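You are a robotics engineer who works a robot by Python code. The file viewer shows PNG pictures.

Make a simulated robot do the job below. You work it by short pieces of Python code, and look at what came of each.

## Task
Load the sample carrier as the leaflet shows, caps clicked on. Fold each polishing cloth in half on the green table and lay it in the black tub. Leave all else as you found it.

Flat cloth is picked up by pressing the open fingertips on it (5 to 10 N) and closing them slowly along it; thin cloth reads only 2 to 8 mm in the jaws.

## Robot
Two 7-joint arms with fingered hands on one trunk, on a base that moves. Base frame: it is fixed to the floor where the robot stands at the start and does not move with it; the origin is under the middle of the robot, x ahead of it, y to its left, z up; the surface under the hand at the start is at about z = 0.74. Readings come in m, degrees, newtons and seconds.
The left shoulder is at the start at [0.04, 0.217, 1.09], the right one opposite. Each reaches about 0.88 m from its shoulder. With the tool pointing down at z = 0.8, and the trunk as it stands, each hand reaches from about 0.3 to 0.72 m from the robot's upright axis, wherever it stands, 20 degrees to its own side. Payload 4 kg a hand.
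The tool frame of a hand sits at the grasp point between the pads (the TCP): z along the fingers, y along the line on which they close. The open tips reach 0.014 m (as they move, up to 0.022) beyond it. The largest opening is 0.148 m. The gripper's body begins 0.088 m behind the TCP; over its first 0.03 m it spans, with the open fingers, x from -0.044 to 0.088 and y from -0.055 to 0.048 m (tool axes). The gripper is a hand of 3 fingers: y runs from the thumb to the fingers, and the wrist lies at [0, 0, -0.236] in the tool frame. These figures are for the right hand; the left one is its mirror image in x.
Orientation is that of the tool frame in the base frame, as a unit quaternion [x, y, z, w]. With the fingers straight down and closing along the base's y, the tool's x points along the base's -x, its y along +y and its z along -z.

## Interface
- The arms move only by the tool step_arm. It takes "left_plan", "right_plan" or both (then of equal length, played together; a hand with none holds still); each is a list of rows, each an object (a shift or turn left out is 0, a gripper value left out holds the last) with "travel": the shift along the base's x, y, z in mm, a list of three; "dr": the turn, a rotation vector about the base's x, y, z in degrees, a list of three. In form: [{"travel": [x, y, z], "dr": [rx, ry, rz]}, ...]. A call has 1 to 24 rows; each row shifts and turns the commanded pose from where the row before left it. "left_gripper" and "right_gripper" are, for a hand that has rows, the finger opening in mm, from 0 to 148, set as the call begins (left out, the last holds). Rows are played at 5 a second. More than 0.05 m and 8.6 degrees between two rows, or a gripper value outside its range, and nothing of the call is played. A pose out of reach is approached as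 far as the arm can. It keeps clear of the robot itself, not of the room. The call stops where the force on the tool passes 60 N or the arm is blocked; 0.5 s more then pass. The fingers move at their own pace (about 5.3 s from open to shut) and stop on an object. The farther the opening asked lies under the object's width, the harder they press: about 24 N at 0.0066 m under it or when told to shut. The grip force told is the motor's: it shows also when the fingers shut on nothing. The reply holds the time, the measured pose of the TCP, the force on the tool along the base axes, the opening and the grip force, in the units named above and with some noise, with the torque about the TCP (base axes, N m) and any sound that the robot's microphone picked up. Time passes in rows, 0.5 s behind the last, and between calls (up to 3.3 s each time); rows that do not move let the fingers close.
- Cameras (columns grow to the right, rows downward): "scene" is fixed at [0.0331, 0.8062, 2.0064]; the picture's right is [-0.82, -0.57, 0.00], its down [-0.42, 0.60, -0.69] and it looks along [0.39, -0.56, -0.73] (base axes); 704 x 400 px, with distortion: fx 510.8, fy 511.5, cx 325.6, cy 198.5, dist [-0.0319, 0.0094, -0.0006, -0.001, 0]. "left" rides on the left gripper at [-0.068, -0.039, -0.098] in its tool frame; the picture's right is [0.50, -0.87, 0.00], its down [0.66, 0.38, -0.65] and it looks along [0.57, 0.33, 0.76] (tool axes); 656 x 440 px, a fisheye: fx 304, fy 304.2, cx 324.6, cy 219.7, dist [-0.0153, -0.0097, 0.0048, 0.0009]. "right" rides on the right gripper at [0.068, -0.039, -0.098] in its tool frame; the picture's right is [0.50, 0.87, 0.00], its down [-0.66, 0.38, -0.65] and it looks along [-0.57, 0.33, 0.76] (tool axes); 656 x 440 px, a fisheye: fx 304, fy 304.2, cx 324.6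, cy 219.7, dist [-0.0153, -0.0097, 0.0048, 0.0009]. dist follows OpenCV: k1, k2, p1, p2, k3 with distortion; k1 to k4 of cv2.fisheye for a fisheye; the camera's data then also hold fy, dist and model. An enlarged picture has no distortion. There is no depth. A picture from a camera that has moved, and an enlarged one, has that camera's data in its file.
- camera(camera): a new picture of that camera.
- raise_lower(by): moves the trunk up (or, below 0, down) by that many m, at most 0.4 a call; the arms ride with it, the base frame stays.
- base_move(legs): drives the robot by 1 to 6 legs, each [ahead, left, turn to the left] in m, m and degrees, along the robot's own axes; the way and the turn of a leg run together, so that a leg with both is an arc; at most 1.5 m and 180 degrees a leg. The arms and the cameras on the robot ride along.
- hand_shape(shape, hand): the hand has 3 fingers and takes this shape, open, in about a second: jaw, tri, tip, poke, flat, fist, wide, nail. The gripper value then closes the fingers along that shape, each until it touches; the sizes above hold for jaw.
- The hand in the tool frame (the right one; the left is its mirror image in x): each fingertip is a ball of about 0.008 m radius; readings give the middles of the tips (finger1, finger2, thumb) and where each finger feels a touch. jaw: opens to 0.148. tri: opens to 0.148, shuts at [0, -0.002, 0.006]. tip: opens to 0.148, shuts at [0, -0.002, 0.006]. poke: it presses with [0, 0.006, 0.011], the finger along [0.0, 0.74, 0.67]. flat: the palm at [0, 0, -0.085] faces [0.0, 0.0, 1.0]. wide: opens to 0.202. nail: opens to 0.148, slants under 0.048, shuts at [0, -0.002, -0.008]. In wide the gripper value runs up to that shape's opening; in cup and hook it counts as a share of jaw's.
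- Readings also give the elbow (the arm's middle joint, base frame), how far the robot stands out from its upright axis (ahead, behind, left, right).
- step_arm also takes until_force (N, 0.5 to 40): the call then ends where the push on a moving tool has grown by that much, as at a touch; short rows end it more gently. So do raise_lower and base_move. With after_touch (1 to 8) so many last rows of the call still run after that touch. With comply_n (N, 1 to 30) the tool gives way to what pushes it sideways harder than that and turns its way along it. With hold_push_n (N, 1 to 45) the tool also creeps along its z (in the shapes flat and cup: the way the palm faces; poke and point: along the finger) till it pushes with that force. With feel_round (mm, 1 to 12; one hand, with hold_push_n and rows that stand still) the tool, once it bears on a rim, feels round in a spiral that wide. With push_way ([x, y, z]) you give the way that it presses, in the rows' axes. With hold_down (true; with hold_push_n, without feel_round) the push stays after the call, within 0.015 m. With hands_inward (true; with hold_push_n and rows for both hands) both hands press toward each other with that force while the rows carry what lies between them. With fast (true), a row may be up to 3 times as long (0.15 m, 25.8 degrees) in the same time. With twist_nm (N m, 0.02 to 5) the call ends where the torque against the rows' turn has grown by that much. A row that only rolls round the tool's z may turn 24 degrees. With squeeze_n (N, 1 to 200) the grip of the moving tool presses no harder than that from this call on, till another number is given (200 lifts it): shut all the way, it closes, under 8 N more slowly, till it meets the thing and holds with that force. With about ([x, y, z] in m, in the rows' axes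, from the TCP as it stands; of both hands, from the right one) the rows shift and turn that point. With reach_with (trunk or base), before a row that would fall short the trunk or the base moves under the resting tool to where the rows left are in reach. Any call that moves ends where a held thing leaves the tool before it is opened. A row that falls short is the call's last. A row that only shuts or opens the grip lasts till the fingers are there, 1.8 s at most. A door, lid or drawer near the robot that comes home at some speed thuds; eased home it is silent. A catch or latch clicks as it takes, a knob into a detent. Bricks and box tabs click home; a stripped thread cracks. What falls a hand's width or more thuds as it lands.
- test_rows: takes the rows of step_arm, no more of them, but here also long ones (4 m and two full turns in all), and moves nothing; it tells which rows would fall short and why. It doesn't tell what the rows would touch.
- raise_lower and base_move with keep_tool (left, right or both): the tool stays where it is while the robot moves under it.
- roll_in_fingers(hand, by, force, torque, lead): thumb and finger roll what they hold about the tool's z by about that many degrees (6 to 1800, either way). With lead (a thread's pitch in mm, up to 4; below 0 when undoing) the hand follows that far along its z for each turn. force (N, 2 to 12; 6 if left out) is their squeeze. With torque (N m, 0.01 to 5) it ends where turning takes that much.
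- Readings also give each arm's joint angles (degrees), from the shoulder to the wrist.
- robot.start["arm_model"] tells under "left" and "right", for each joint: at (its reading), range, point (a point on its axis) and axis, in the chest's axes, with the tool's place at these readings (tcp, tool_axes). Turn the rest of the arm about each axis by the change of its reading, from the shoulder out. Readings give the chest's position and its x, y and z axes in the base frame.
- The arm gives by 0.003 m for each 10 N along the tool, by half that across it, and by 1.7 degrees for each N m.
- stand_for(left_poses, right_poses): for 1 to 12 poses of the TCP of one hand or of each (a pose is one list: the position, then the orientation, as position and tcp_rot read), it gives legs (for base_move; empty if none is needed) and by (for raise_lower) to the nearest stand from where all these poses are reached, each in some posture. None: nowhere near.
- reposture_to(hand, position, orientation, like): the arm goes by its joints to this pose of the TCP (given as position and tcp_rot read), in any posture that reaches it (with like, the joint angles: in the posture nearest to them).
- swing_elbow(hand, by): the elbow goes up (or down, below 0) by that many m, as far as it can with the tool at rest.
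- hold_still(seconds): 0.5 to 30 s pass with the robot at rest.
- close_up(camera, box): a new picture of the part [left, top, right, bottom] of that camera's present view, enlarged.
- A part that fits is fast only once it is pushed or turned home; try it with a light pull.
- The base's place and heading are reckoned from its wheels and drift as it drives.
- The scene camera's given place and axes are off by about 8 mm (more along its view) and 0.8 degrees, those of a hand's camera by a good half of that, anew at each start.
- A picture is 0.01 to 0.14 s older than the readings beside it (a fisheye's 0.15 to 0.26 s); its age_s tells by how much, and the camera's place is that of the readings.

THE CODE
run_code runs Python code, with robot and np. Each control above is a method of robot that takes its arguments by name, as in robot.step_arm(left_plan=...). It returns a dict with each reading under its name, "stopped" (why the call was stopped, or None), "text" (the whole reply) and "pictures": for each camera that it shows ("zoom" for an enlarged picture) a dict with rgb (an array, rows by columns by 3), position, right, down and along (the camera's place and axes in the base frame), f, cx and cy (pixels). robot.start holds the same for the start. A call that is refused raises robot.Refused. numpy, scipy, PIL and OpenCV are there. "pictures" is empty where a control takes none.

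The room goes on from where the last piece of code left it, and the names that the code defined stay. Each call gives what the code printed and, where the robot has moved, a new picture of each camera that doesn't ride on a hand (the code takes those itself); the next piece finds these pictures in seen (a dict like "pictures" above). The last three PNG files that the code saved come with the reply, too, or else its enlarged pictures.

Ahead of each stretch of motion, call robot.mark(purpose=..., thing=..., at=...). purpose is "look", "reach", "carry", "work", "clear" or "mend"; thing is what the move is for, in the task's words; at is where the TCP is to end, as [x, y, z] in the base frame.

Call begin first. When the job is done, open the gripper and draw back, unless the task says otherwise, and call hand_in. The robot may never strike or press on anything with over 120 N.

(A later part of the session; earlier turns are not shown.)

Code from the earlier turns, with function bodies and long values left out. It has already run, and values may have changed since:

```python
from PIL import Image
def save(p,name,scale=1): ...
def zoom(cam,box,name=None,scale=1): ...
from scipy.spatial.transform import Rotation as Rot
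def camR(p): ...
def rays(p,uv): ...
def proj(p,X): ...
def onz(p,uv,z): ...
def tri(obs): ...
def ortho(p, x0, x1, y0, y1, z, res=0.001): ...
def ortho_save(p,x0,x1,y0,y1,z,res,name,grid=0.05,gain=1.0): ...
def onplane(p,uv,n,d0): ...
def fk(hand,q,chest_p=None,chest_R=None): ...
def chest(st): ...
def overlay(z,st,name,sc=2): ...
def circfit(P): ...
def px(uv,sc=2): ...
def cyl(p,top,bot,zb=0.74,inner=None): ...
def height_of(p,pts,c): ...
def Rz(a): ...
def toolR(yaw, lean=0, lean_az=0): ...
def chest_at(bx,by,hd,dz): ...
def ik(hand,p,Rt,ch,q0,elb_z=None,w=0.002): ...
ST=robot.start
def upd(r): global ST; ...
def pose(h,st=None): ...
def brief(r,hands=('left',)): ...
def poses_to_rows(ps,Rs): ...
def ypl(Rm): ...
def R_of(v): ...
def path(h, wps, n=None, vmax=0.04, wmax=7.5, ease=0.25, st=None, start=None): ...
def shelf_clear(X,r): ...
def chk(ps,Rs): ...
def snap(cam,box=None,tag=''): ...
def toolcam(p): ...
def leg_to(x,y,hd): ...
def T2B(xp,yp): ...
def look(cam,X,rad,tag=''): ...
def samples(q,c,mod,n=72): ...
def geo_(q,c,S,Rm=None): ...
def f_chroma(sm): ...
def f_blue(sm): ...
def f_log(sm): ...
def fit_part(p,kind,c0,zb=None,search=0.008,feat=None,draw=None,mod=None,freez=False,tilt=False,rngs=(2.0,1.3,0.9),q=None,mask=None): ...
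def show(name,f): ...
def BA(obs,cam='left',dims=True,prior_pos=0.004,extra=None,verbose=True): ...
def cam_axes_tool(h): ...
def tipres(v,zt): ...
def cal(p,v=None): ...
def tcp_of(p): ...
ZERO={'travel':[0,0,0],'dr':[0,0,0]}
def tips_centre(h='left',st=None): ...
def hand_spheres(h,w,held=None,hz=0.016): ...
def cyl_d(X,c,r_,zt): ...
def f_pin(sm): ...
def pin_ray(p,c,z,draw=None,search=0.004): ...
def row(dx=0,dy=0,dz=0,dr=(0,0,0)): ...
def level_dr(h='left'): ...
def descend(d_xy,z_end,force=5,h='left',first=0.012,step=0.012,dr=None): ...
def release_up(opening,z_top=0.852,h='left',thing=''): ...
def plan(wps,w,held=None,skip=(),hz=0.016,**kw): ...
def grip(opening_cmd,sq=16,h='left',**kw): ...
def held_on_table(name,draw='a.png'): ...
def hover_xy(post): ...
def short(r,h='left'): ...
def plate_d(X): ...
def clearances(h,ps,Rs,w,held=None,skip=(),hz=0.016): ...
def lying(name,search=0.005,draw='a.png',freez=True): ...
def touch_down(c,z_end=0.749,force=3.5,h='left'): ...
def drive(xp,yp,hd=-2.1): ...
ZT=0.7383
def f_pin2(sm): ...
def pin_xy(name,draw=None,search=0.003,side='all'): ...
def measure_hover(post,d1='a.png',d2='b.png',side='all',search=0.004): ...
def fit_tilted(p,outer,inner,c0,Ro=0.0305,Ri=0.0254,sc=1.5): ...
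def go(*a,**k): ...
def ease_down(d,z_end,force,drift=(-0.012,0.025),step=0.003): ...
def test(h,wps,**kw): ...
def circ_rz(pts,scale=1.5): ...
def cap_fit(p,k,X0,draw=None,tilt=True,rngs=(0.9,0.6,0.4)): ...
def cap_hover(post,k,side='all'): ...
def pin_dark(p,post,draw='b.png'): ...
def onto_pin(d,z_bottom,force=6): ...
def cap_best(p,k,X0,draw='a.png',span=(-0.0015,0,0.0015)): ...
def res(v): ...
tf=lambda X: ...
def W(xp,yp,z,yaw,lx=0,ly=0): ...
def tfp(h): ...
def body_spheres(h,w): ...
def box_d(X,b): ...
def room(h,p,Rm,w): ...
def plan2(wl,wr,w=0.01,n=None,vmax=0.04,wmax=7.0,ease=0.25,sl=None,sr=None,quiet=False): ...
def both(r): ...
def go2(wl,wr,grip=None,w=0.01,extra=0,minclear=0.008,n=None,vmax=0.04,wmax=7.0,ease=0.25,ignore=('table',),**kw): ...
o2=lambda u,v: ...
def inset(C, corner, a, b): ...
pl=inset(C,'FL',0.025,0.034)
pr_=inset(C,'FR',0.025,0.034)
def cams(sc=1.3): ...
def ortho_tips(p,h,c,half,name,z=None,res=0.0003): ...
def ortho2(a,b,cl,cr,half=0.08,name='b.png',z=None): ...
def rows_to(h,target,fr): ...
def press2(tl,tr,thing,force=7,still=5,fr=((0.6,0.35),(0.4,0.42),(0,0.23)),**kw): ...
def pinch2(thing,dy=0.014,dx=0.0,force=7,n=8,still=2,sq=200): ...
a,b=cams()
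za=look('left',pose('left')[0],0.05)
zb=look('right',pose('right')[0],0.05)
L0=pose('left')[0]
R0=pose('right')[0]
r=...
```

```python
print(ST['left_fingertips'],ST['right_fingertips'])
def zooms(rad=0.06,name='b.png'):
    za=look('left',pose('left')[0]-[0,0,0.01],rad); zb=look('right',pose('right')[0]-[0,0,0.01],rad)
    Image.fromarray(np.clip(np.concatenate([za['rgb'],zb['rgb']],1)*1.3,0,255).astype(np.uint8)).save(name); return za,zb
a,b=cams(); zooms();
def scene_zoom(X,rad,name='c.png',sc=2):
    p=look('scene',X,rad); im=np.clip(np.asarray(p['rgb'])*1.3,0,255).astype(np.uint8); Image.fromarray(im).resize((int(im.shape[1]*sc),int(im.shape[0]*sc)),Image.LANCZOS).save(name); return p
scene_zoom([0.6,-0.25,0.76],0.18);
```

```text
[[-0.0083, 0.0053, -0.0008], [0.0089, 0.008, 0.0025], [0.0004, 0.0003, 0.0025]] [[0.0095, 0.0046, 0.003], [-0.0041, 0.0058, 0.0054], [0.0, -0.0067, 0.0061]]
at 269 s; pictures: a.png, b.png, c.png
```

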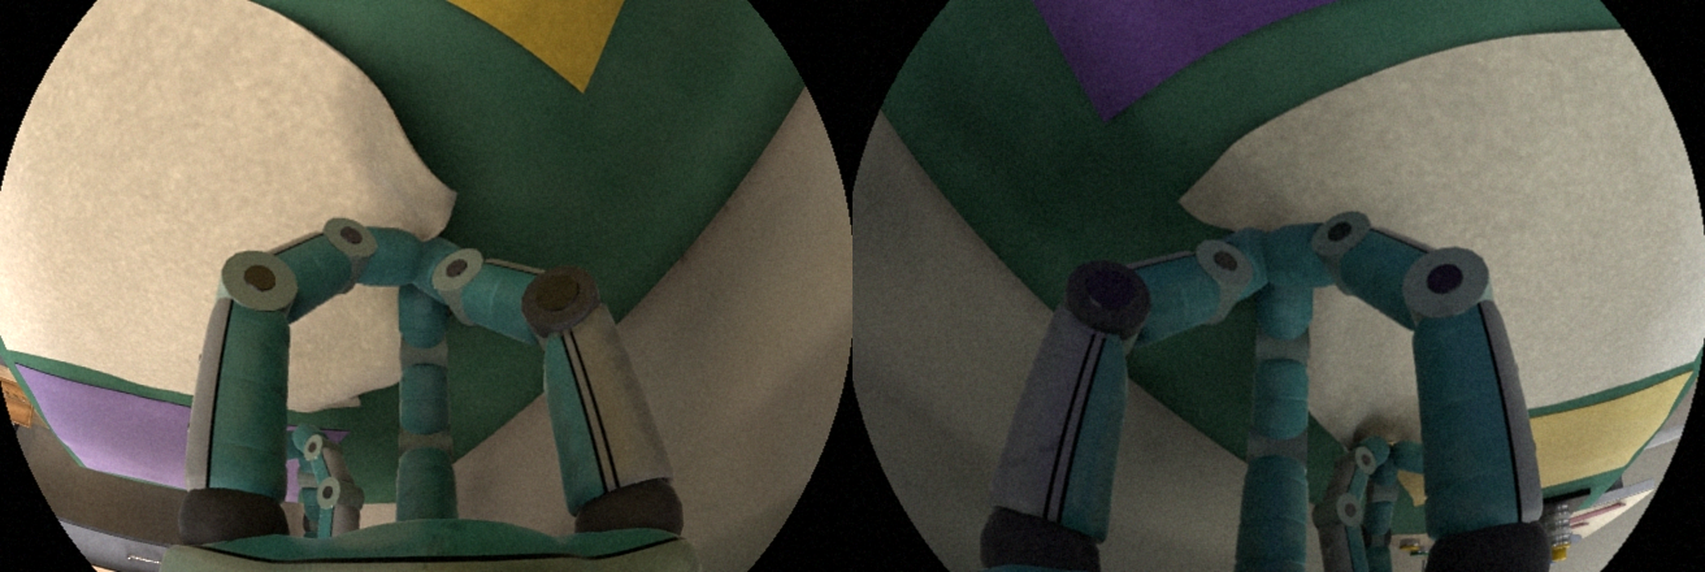

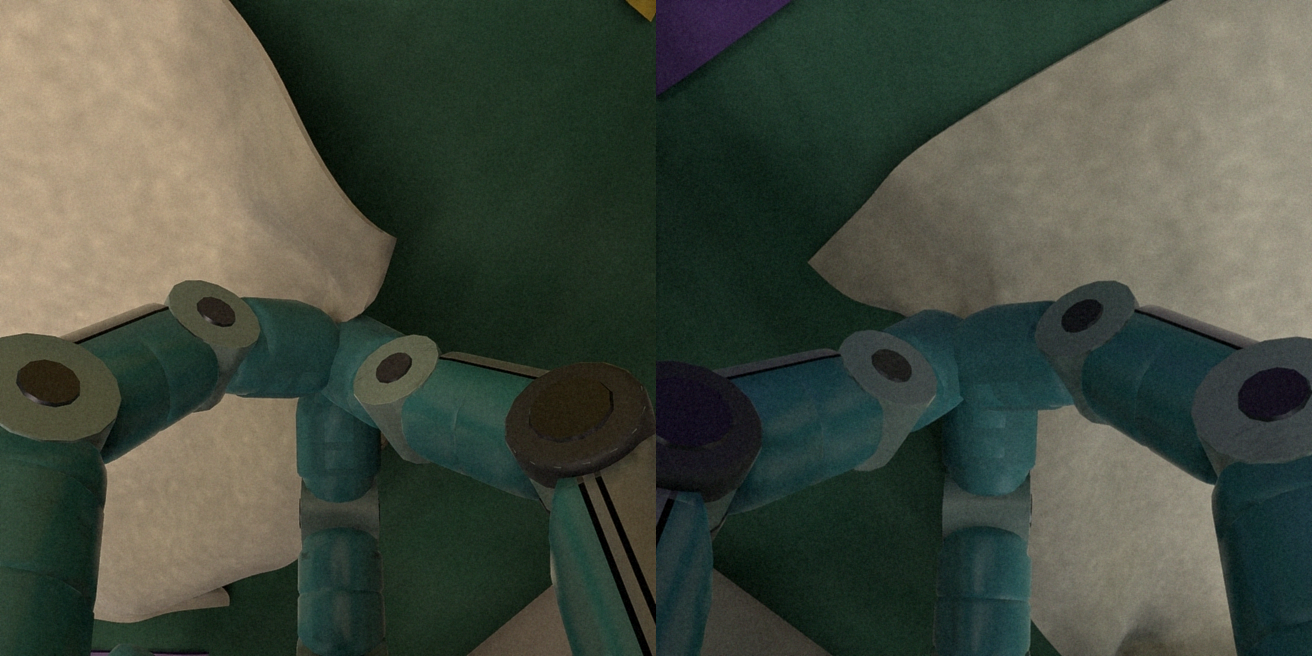

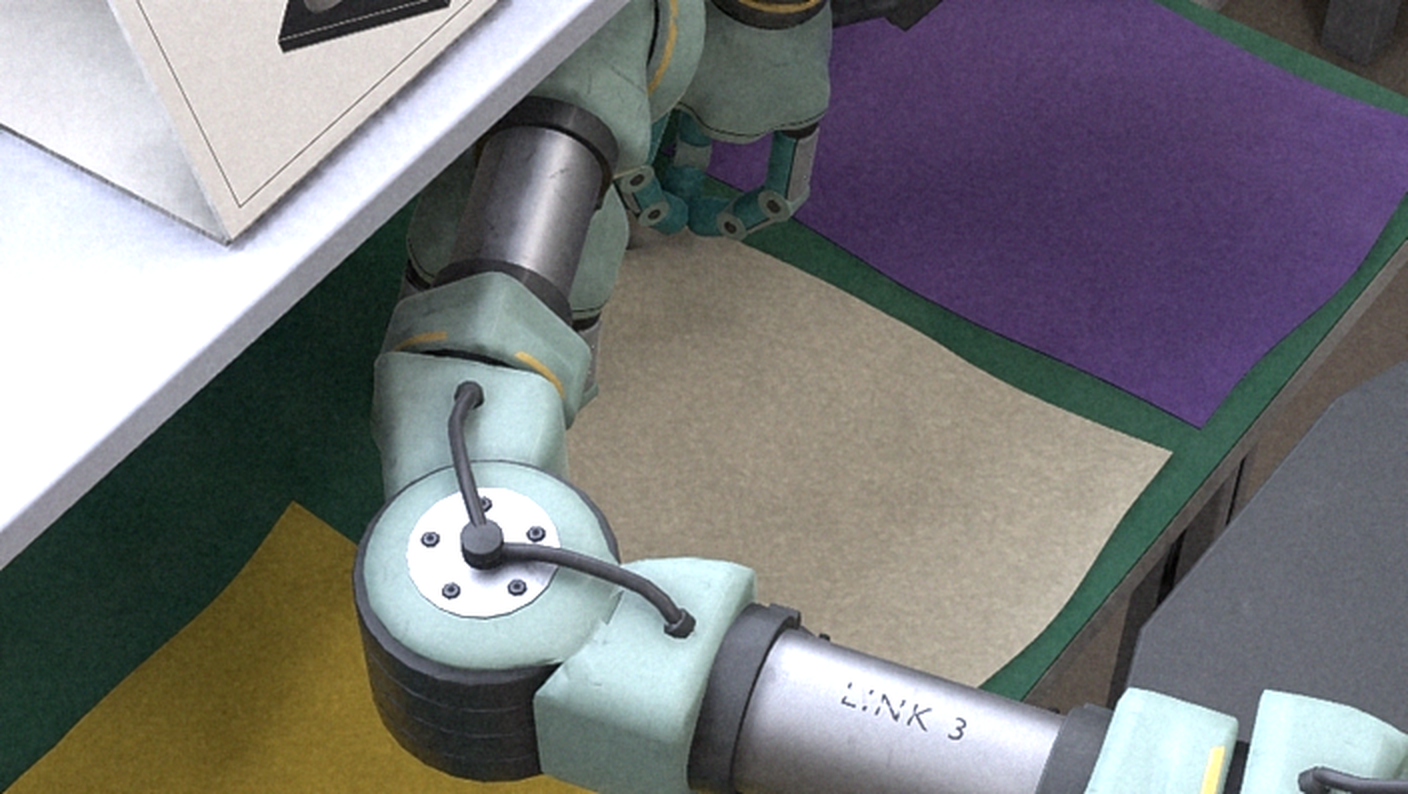

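```python
def cross(rad=0.07,name='b.png'):
    za=look('right',pose('left')[0]-[0,0,0.015],rad); zb=look('left',pose('right')[0]-[0,0,0.015],rad)
    Image.fromarray(np.clip(np.concatenate([za['rgb'],zb['rgb']],1)[::-1,::-1]*1.5,0,255).astype(np.uint8)).save(name); return za,zb
cross(); ortho2(a,b,pl,pr_,half=0.09,name='a.png')
print(ST['text'])
```

```text
clock: 269.2
left_position: [0.6818, -0.1777, 0.7877]
left_tcp_rot: [0.946, -0.308, 0.095, -0.031]
left_contact_force: [0.3, -0.1, 0.8]
left_mean force: [0.11, -0.24, 0.66]
left_torque: [0.04, 0.07, 0.0]
left_width: 0.0092
left_grip_force: 23.9
left_shape: jaw
left_fingertips: [[-0.0083, 0.0053, -0.0008], [0.0089, 0.008, 0.0025], [0.0004, 0.0003, 0.0025]]
left_joint angles: [87.4, 20.0, -79.0, 87.5, -143.5, 117.6, 82.1]
left_elbow: [0.504, 0.068, 0.976]
right_position: [0.6712, -0.3352, 0.7851]
right_tcp_rot: [-0.26, 0.96, -0.026, 0.098]
right_contact_force: [0.2, 0.3, -1.3]
right_mean force: [0.19, 0.45, -1.13]
right_torque: [-0.04, -0.02, -0.03]
right_width: 0.0019
right_grip_force: 0.1
right_shape: jaw
right_fingertips: [[0.0095, 0.0046, 0.003], [-0.0041, 0.0058, 0.0054], [0.0, -0.0067, 0.0061]]
right_joint angles: [93.2, 22.6, -88.7, 89.7, -131.4, 105.8, 91.2]
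right_elbow: [0.474, -0.574, 1.006]
left joints allow a turn about the tool's z of: [270.0, -100.0]
right joints allow a turn about the tool's z of: [100.0, -270.0]
trunk travel left (down, up): [-0.156, 0.35]
robot x, y, heading: [0.096, -0.2262, -2.4]
stands out: [0.61, 0.28, 0.38, 0.39]
chest position: [0.1041, -0.23, 0.985]
chest axes: [[0.9992, -0.0397, -0.0053], [0.0397, 0.9992, 0.0], [0.0053, -0.0002, 1.0]]
stopped in row 7 (right hand): the held thing left the tool; the commanded pose is now the measured one
at 269 s; pictures: b.png, a.png
```

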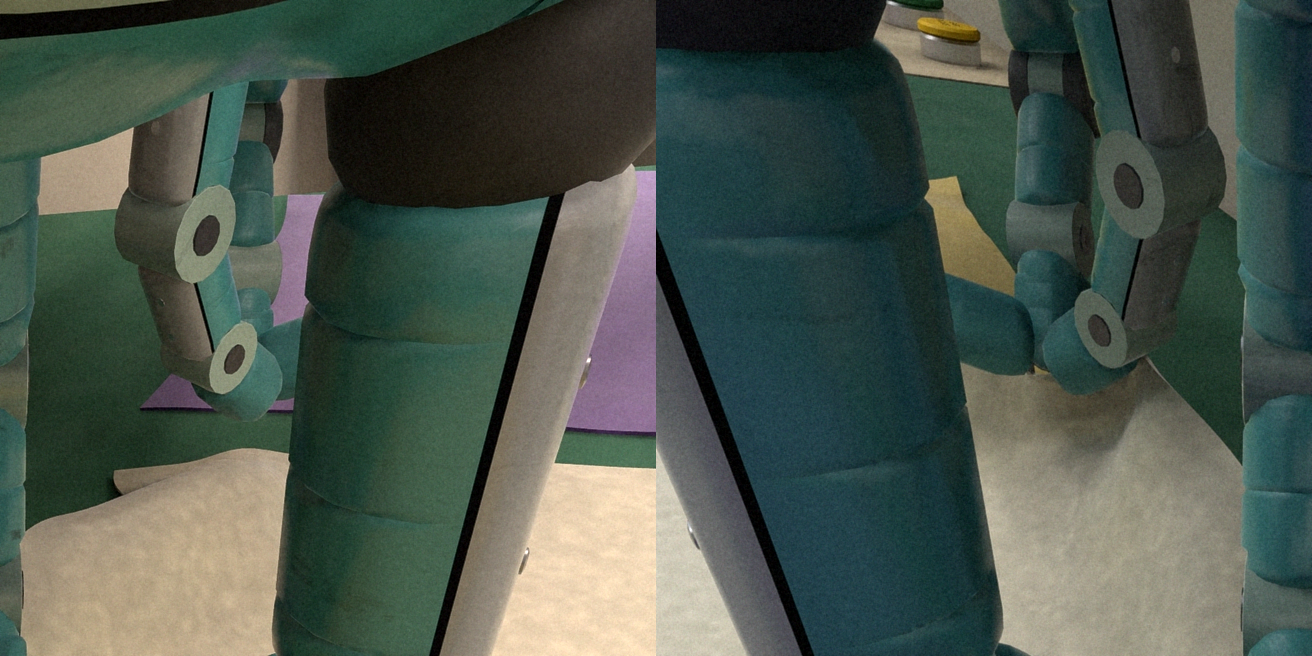

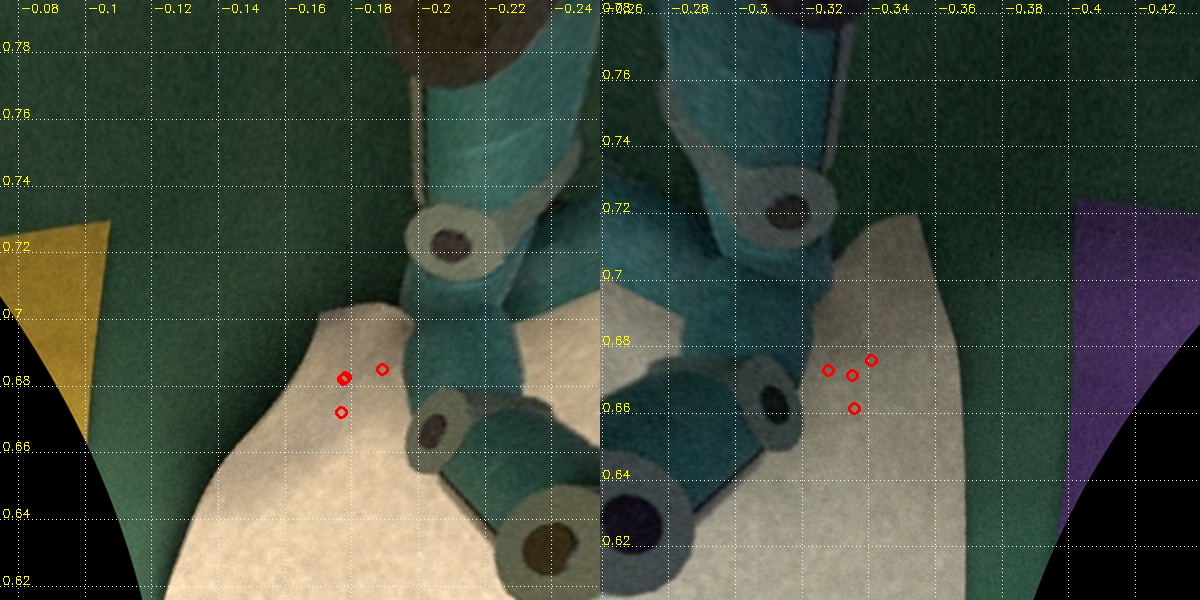

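```python
za,zb=cross()
# crest seen from the right camera (picture was flipped)
uv=np.array([[1311-1145,655-360],[1311-1240,655-462]])
print('on table level',onz(za,uv,ZT+0.002).round(3),'at z .772',onz(za,uv,0.772).round(3))
pz=look('right',[0.69,-0.33,0.74],0.08); ortho_save(pz,0.60,0.76,-0.42,-0.22,ZT+0.002,0.00025,'a.png',grid=0.02,gain=1.5);
pz=look('left',[0.69,-0.33,0.74],0.08); ortho_save(cal(pz),0.60,0.76,-0.42,-0.22,ZT+0.002,0.00025,'b.png',grid=0.02,gain=1.5);
```

```text
on table level [[ 0.752 -0.075  0.74 ]
 [ 0.751 -0.161  0.74 ]] at z .772 [[ 0.719 -0.154  0.772]
 [ 0.718 -0.22   0.772]]
at 269 s; pictures: a.png, b.png
```

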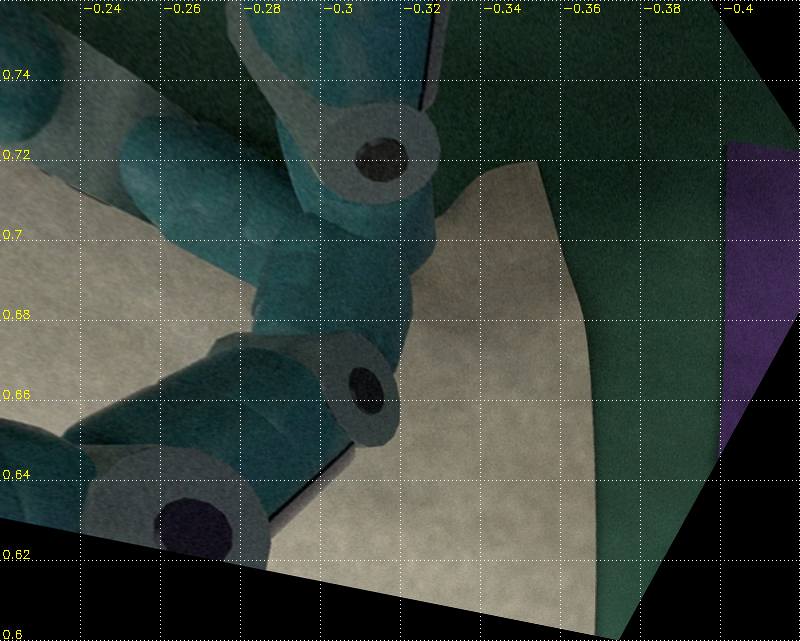

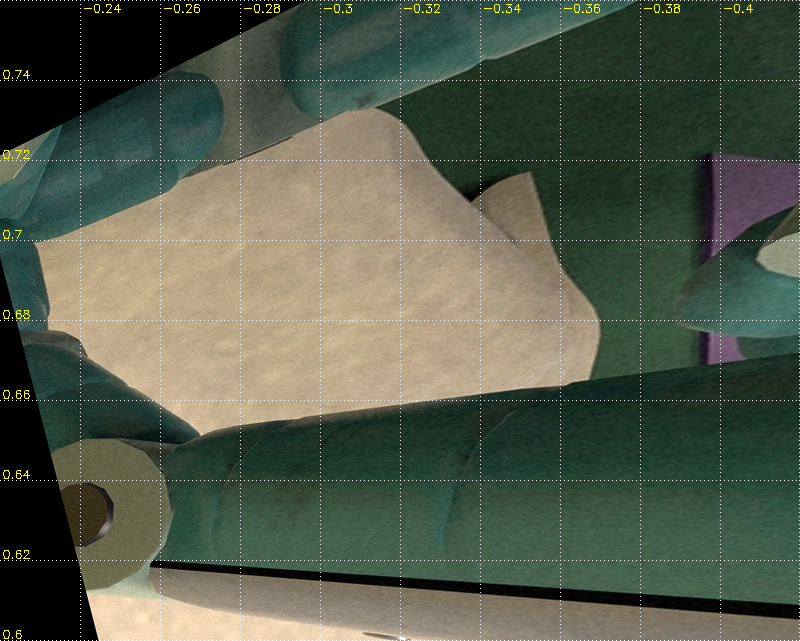

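```python
robot.mark(purpose='mend',thing='beige polishing cloth',at=[0.686,-0.325,0.757])
wl=[[0.682,-0.178,0.785,144,10,-7]]; wr=[[0.679,-0.330,0.785,38,7,0],[0.686,-0.325,0.778,48,0,0]]
rl,rr,c=plan2(wl,wr,w=0.04,n=7)
print(robot.test_rows(left_plan=rl,right_plan=rr)['text'][:200])
r=upd(robot.step_arm(left_plan=rl+[ZERO]*2,right_plan=rr+[ZERO]*2,right_gripper=48)); both(r)
a,b=cams(); ortho2(a,b,pl,np.array([0.686,-0.325])); cross(name='c.png');
```

```text
7 rows {'l:shelf': (0.016, 0.0), 'l:table': (0.027, 7.0), 'r:shelf': (0.016, 4.0), 'r:table': (0.025, 7.0), 'hands': (0.014, 5.5)}
every row is in reach
left fingertips at the last pose, as now bent (base frame): [[0.672, -0.177, 0.783], [0.685, -0.19, 0.784], [0.682, -0.179, 0.782]]
right fingertips at the last pose, as now bent
t 271.2 | p [0.6823, -0.1782, 0.7849] ypl [144.   10.1  -6.8] F [-0.1, 0.5, 0.3] w 0.0092 g 24.3 | elbow [0.499, 0.085, 0.957] q [83.9, 22.7, -73.8, 88.2, -140.6, 113.8, 81.8] chest z 0.985 base [0.096, -0.2262, -2.4] []
t 271.2 | p [0.6862, -0.3251, 0.7779] ypl [47.8 -0.   0.1] F [0.0, -0.1, -0.1] w 0.0488 g 0.1 | elbow [0.487, -0.527, 1.016] q [95.1, 14.8, -93.4, 69.5, -119.8, 108.8, 59.5] chest z 0.985 base [0.096, -0.2262, -2.4] []
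at 271 s; pictures: scene, a.png, b.png, c.png
```

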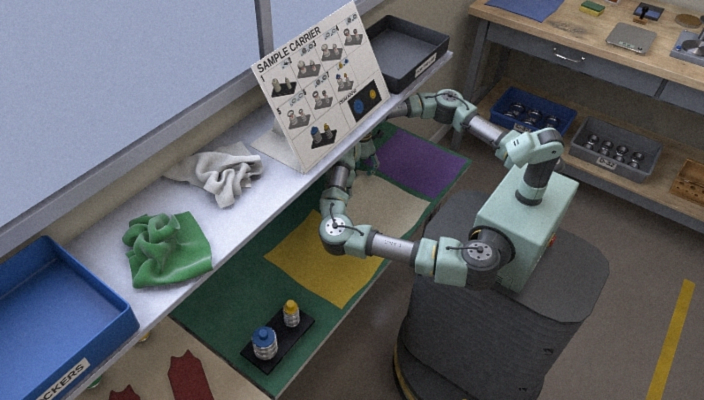

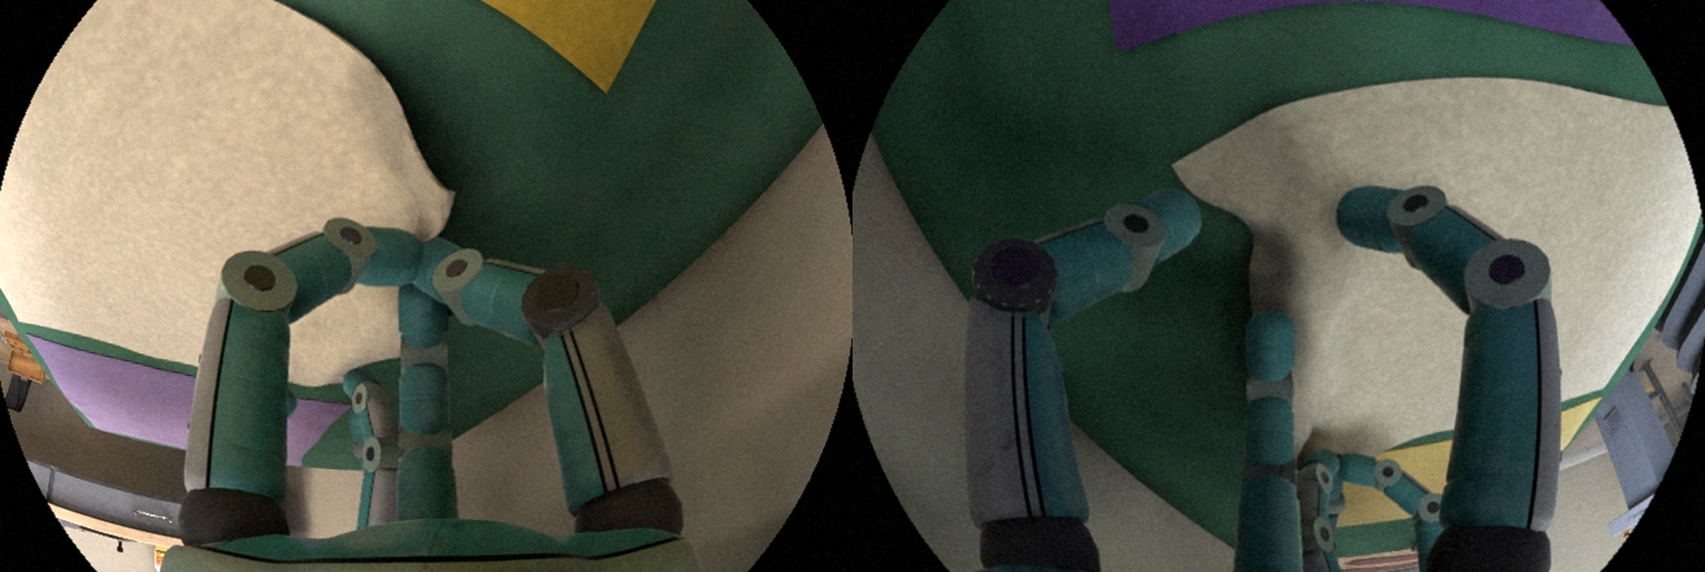

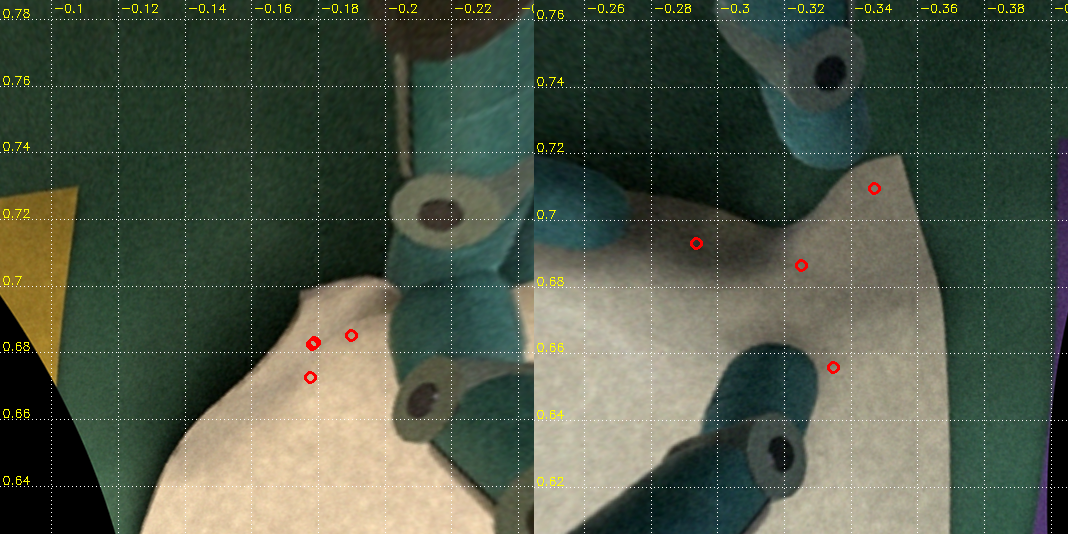

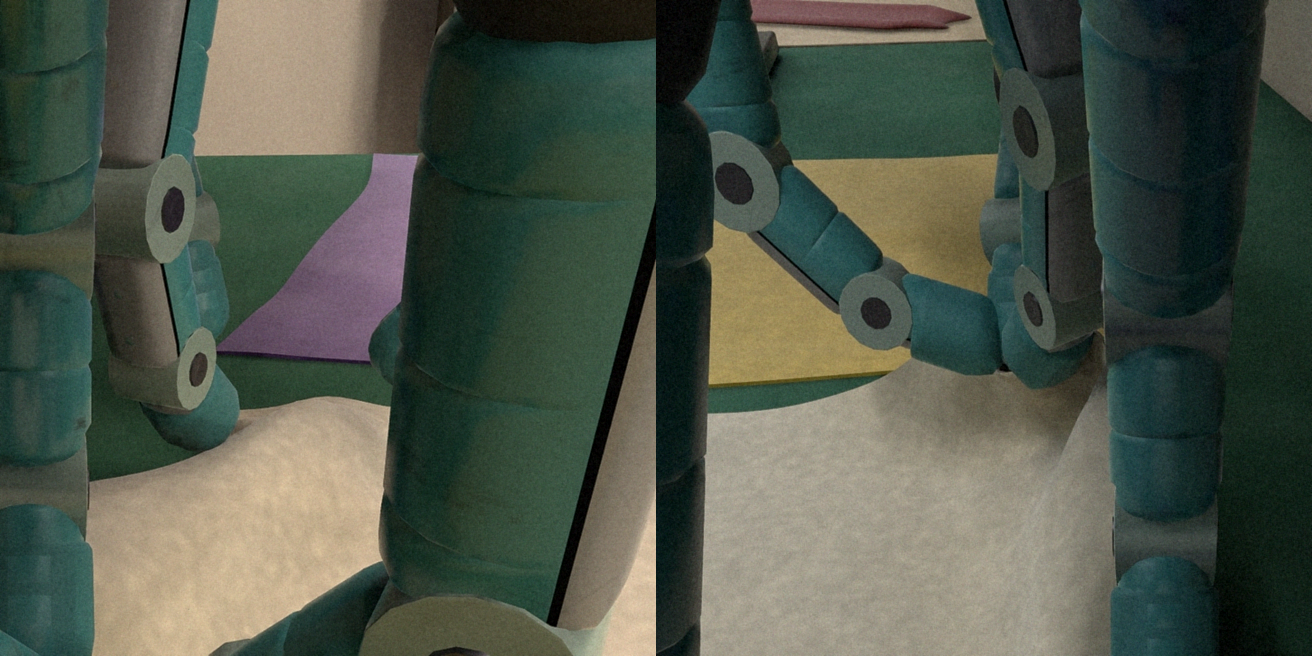

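```python
fr=((0.6,0.35),(0.4,0.42),(0,0.23))
r=upd(robot.step_arm(left_plan=rows_to('left',[0.684,-0.179,0.772,144,8,-7],fr),right_plan=rows_to('right',[0.680,-0.327,0.764,48,0,0],fr))); both(r); assert not r['stopped']
r=upd(robot.step_arm(right_plan=[ZERO]*5,hold_push_n=7)); both(r)
a,b=cams(); ortho2(a,b,pl,np.array([0.686,-0.325])); cross(name='c.png');
```

```text
t 272.2 | p [0.6835, -0.1785, 0.7718] ypl [144.3   8.   -7.4] F [-0.1, 0.6, 0.9] w 0.0092 g 24.5 | elbow [0.499, 0.083, 0.949] q [82.6, 22.2, -73.7, 85.7, -139.3, 113.1, 80.4] chest z 0.985 base [0.096, -0.2262, -2.4] []
t 272.2 | p [0.6806, -0.3265, 0.7644] ypl [48.3  0.   0. ] F [0.3, 0.3, 0.5] w 0.0488 g 0.0 | elbow [0.486, -0.532, 1.007] q [93.7, 15.8, -93.4, 71.9, -120.5, 107.6, 61.0] chest z 0.985 base [0.096, -0.2262, -2.4] []
t 273.5 | p [0.6831, -0.1784, 0.7724] ypl [144.3   8.1  -7.4] F [0.0, 0.4, 0.4] w 0.0092 g 24.4 | elbow [0.499, 0.083, 0.949] q [82.6, 22.2, -73.7, 85.6, -139.3, 113.0, 80.4] chest z 0.9851 base [0.096, -0.2262, -2.4] []
t 273.5 | p [0.6801, -0.3262, 0.7559] ypl [48.3 -0.   0.1] F [-0.2, -0.3, 8.0] w 0.05 g 0.2 | elbow [0.486, -0.532, 1.001] q [92.7, 15.8, -93.4, 71.7, -120.7, 106.7, 61.4] chest z 0.9851 base [0.096, -0.2262, -2.4] []
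at 274 s; pictures: scene, a.png, b.png, c.png
```

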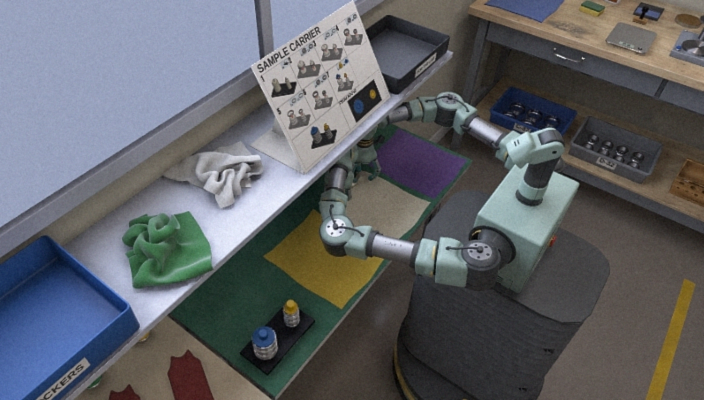

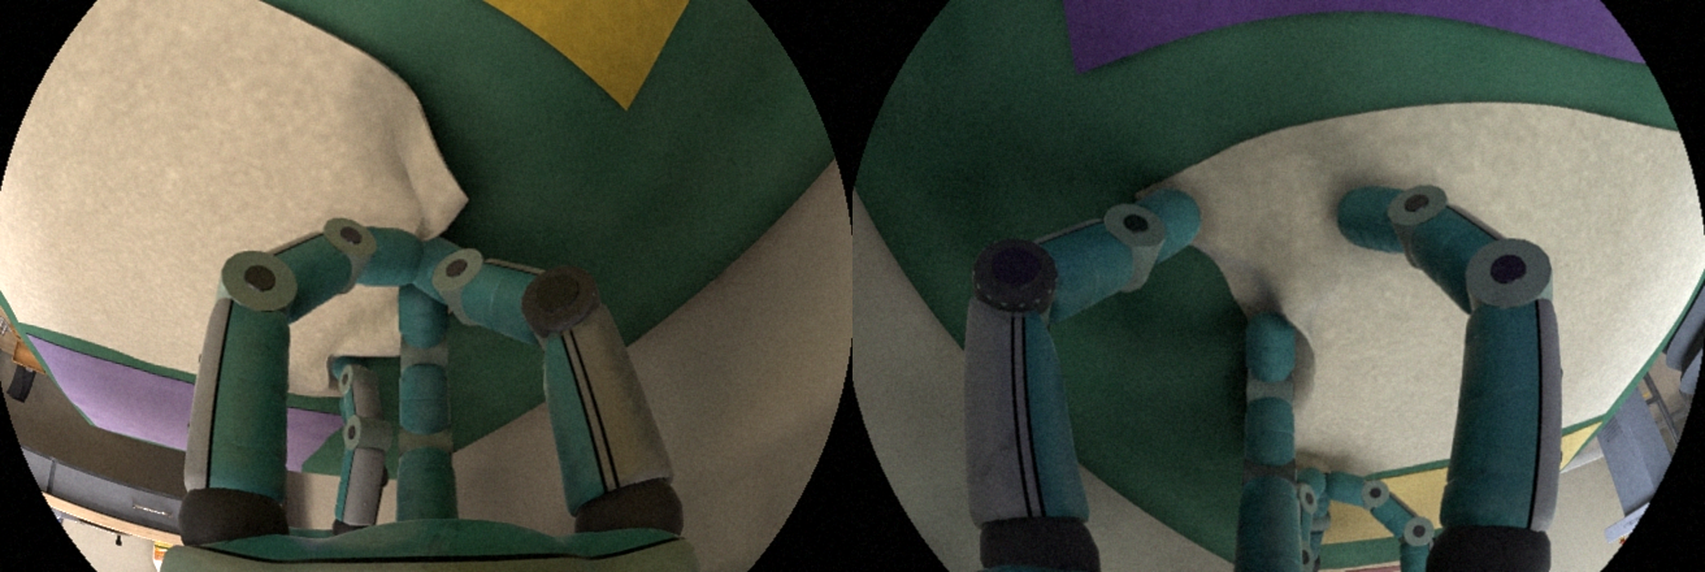

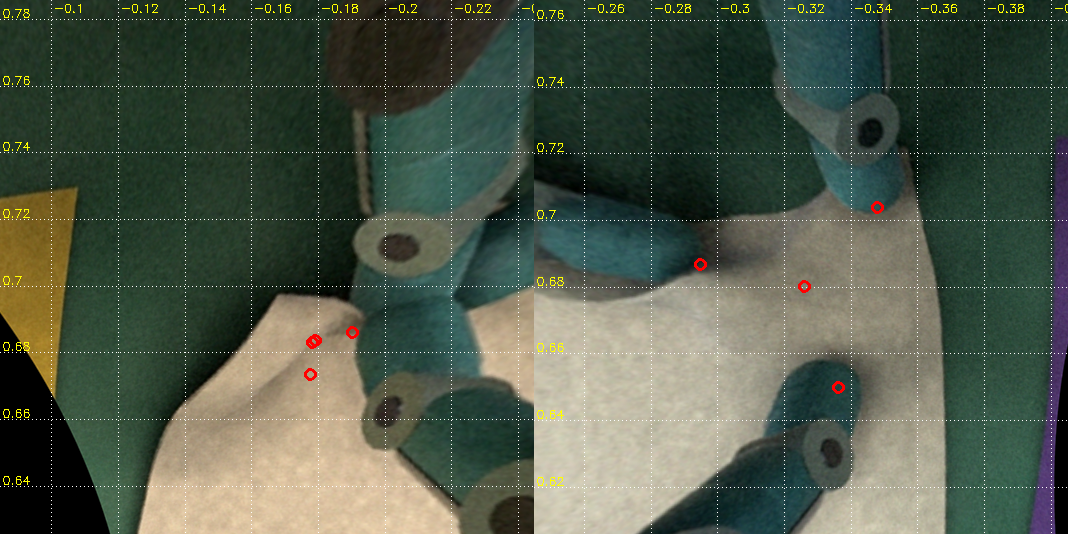

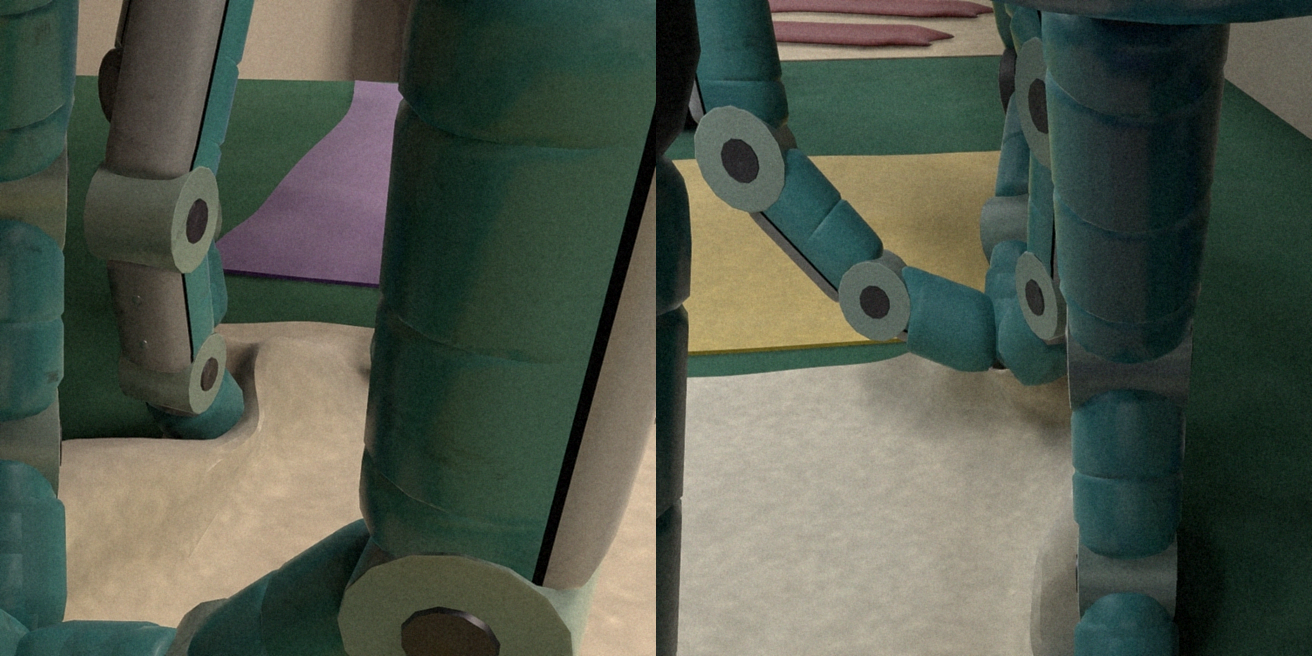

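```python
robot.mark(purpose='mend',thing='beige polishing cloth',at=[0.680,-0.314,0.755])
r=upd(robot.step_arm(right_plan=[row(0,0.0016,0)]*5+[ZERO],right_gripper=20,hold_push_n=7)); both(r); print(r['right_fingertips'])
a,b=cams(); zooms(0.05); cross(name='c.png');
```

```text
t 275.3 | p [0.6831, -0.1789, 0.7723] ypl [144.2   8.1  -7.4] F [-0.6, 0.0, 0.2] w 0.0092 g 23.6 | elbow [0.499, 0.082, 0.949] q [82.6, 22.2, -73.7, 85.5, -139.3, 113.0, 80.3] chest z 0.9851 base [0.096, -0.2263, -2.4] []
t 275.3 | p [0.6799, -0.3201, 0.7539] ypl [48.2  0.2 -0.1] F [-1.5, -3.7, 8.8] w 0.0215 g 11.2 | elbow [0.488, -0.527, 1.0] q [92.5, 14.9, -93.4, 71.5, -121.0, 106.6, 62.1] chest z 0.9851 base [0.096, -0.2263, -2.4] []
[[0.0092, 0.0038, 0.0005], [-0.0062, 0.0042, 0.0003], [0.0, -0.0106, 0.0017]]
at 275 s; pictures: scene, a.png, b.png, c.png
```

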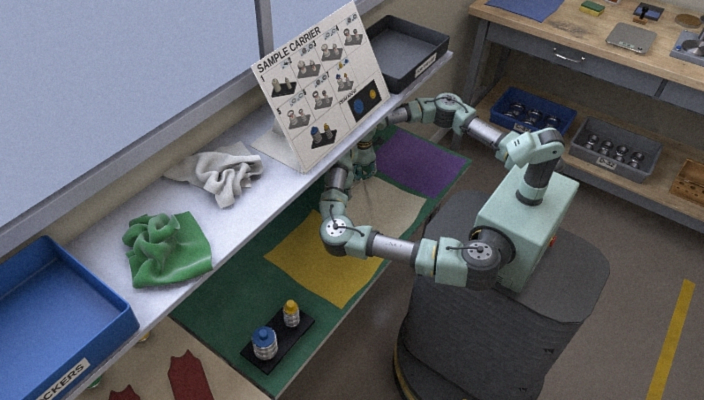

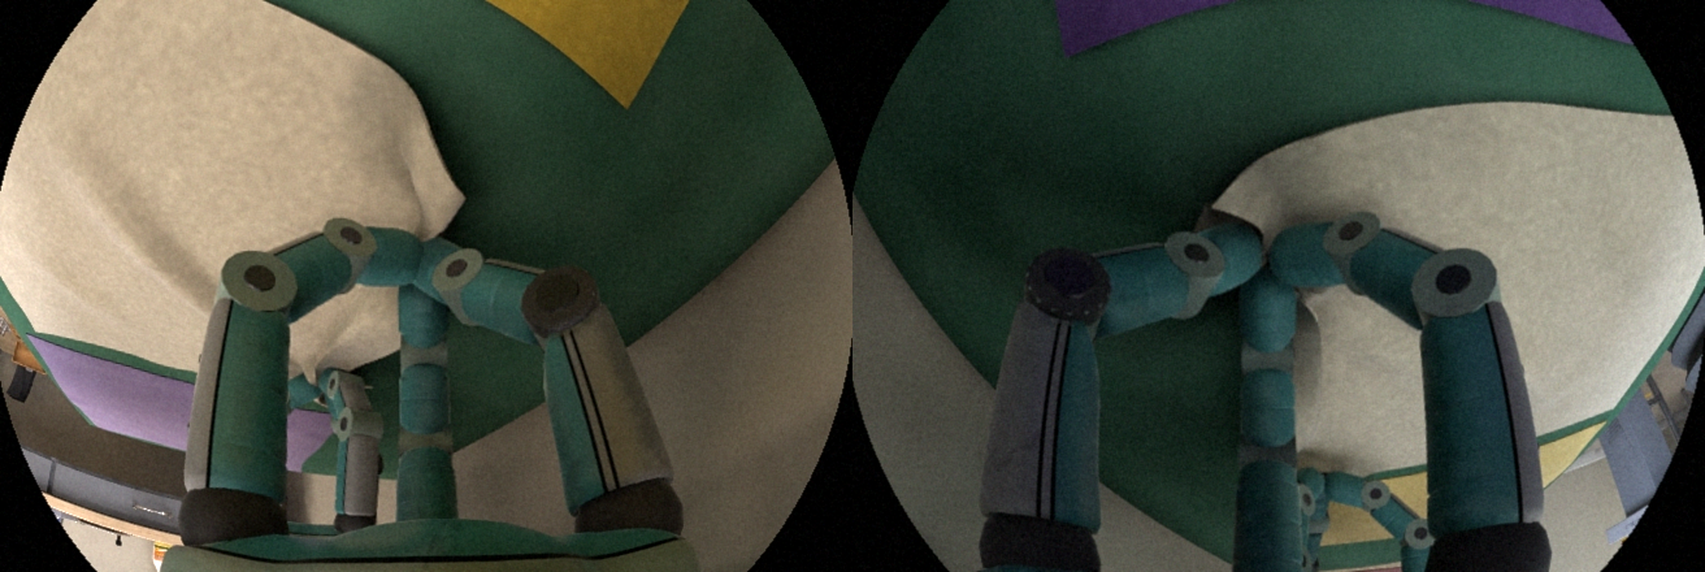

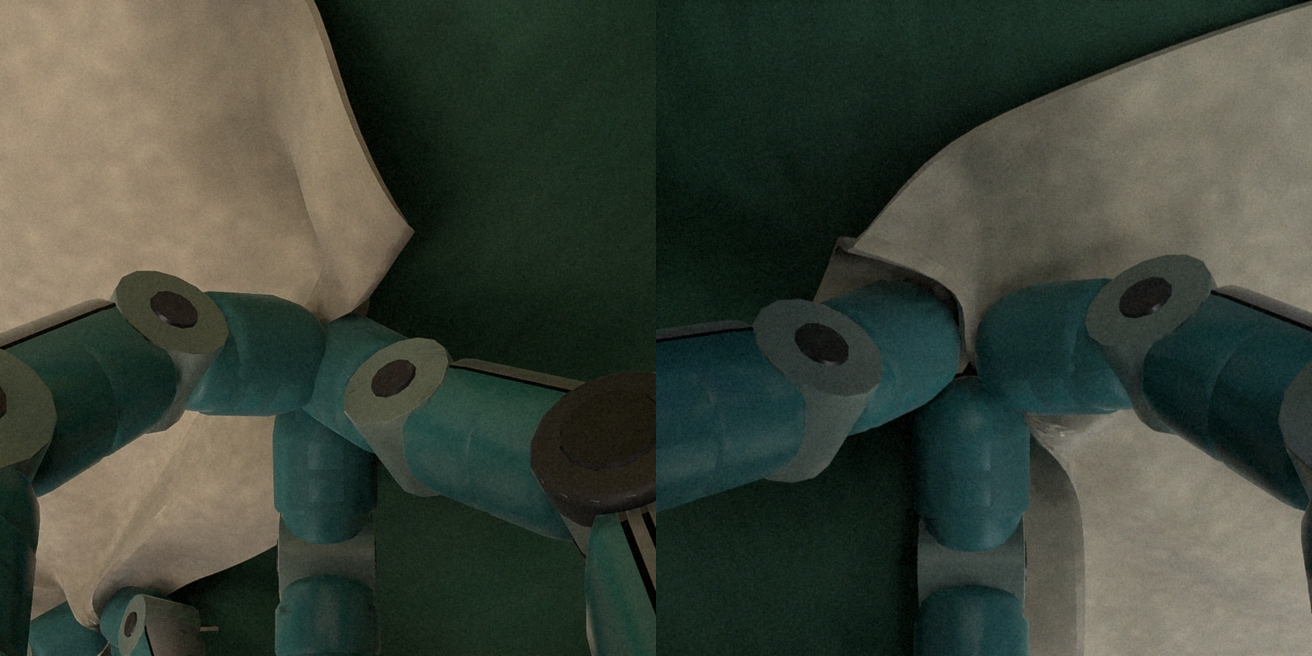

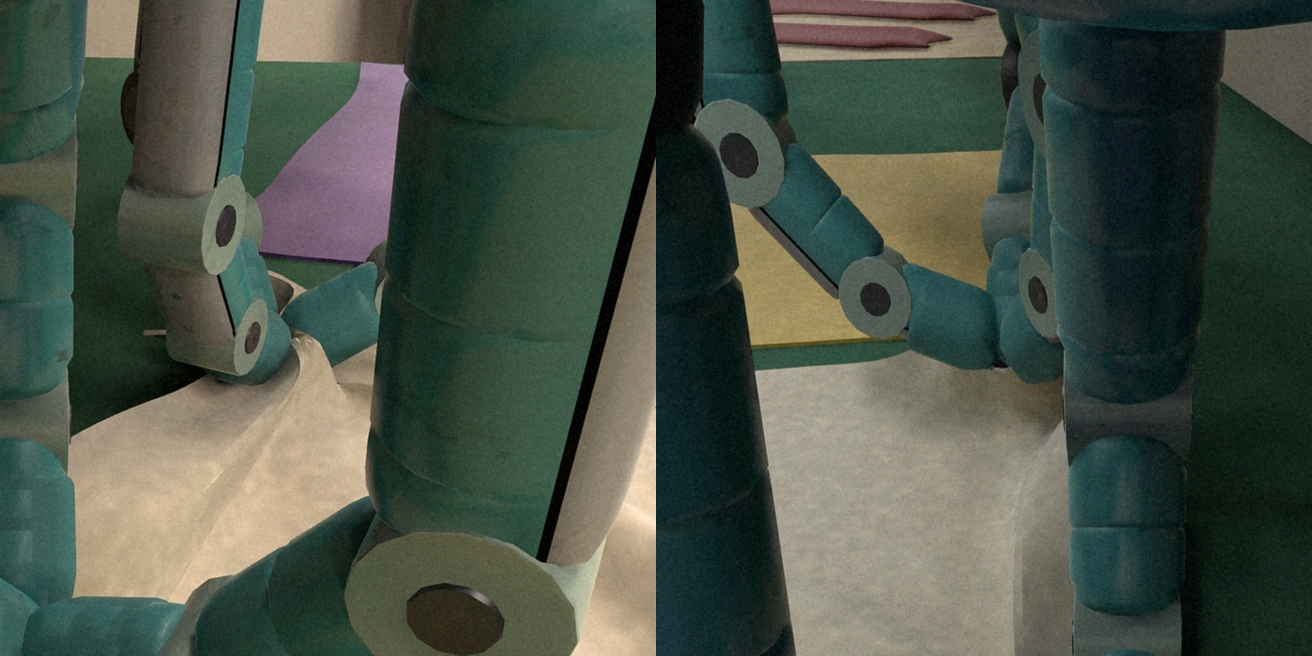

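```python
r=upd(robot.step_arm(right_plan=[ZERO]*6,right_gripper=0,hold_push_n=3)); both(r); print(r['right_fingertips'])
a,b=cams(); zooms(0.05); cross(name='c.png');
```

```text
t 277.1 | p [0.6835, -0.1785, 0.7721] ypl [144.3   8.   -7.4] F [-0.5, 0.0, 0.0] w 0.0092 g 23.7 | elbow [0.499, 0.083, 0.949] q [82.6, 22.2, -73.7, 85.6, -139.3, 113.1, 80.4] chest z 0.985 base [0.096, -0.2262, -2.4] []
t 277.1 | p [0.6804, -0.319, 0.7557] ypl [48.3  0.  -0.1] F [-0.6, -1.0, 2.5] w 0.0189 g 23.8 | elbow [0.488, -0.526, 1.002] q [92.8, 14.8, -93.5, 71.3, -120.8, 106.8, 61.9] chest z 0.985 base [0.096, -0.2262, -2.4] []
[[0.0092, 0.0038, 0.0005], [-0.0066, 0.0027, 0.0004], [0.0, -0.0115, 0.0022]]
at 277 s; pictures: scene, a.png, b.png, c.png
```

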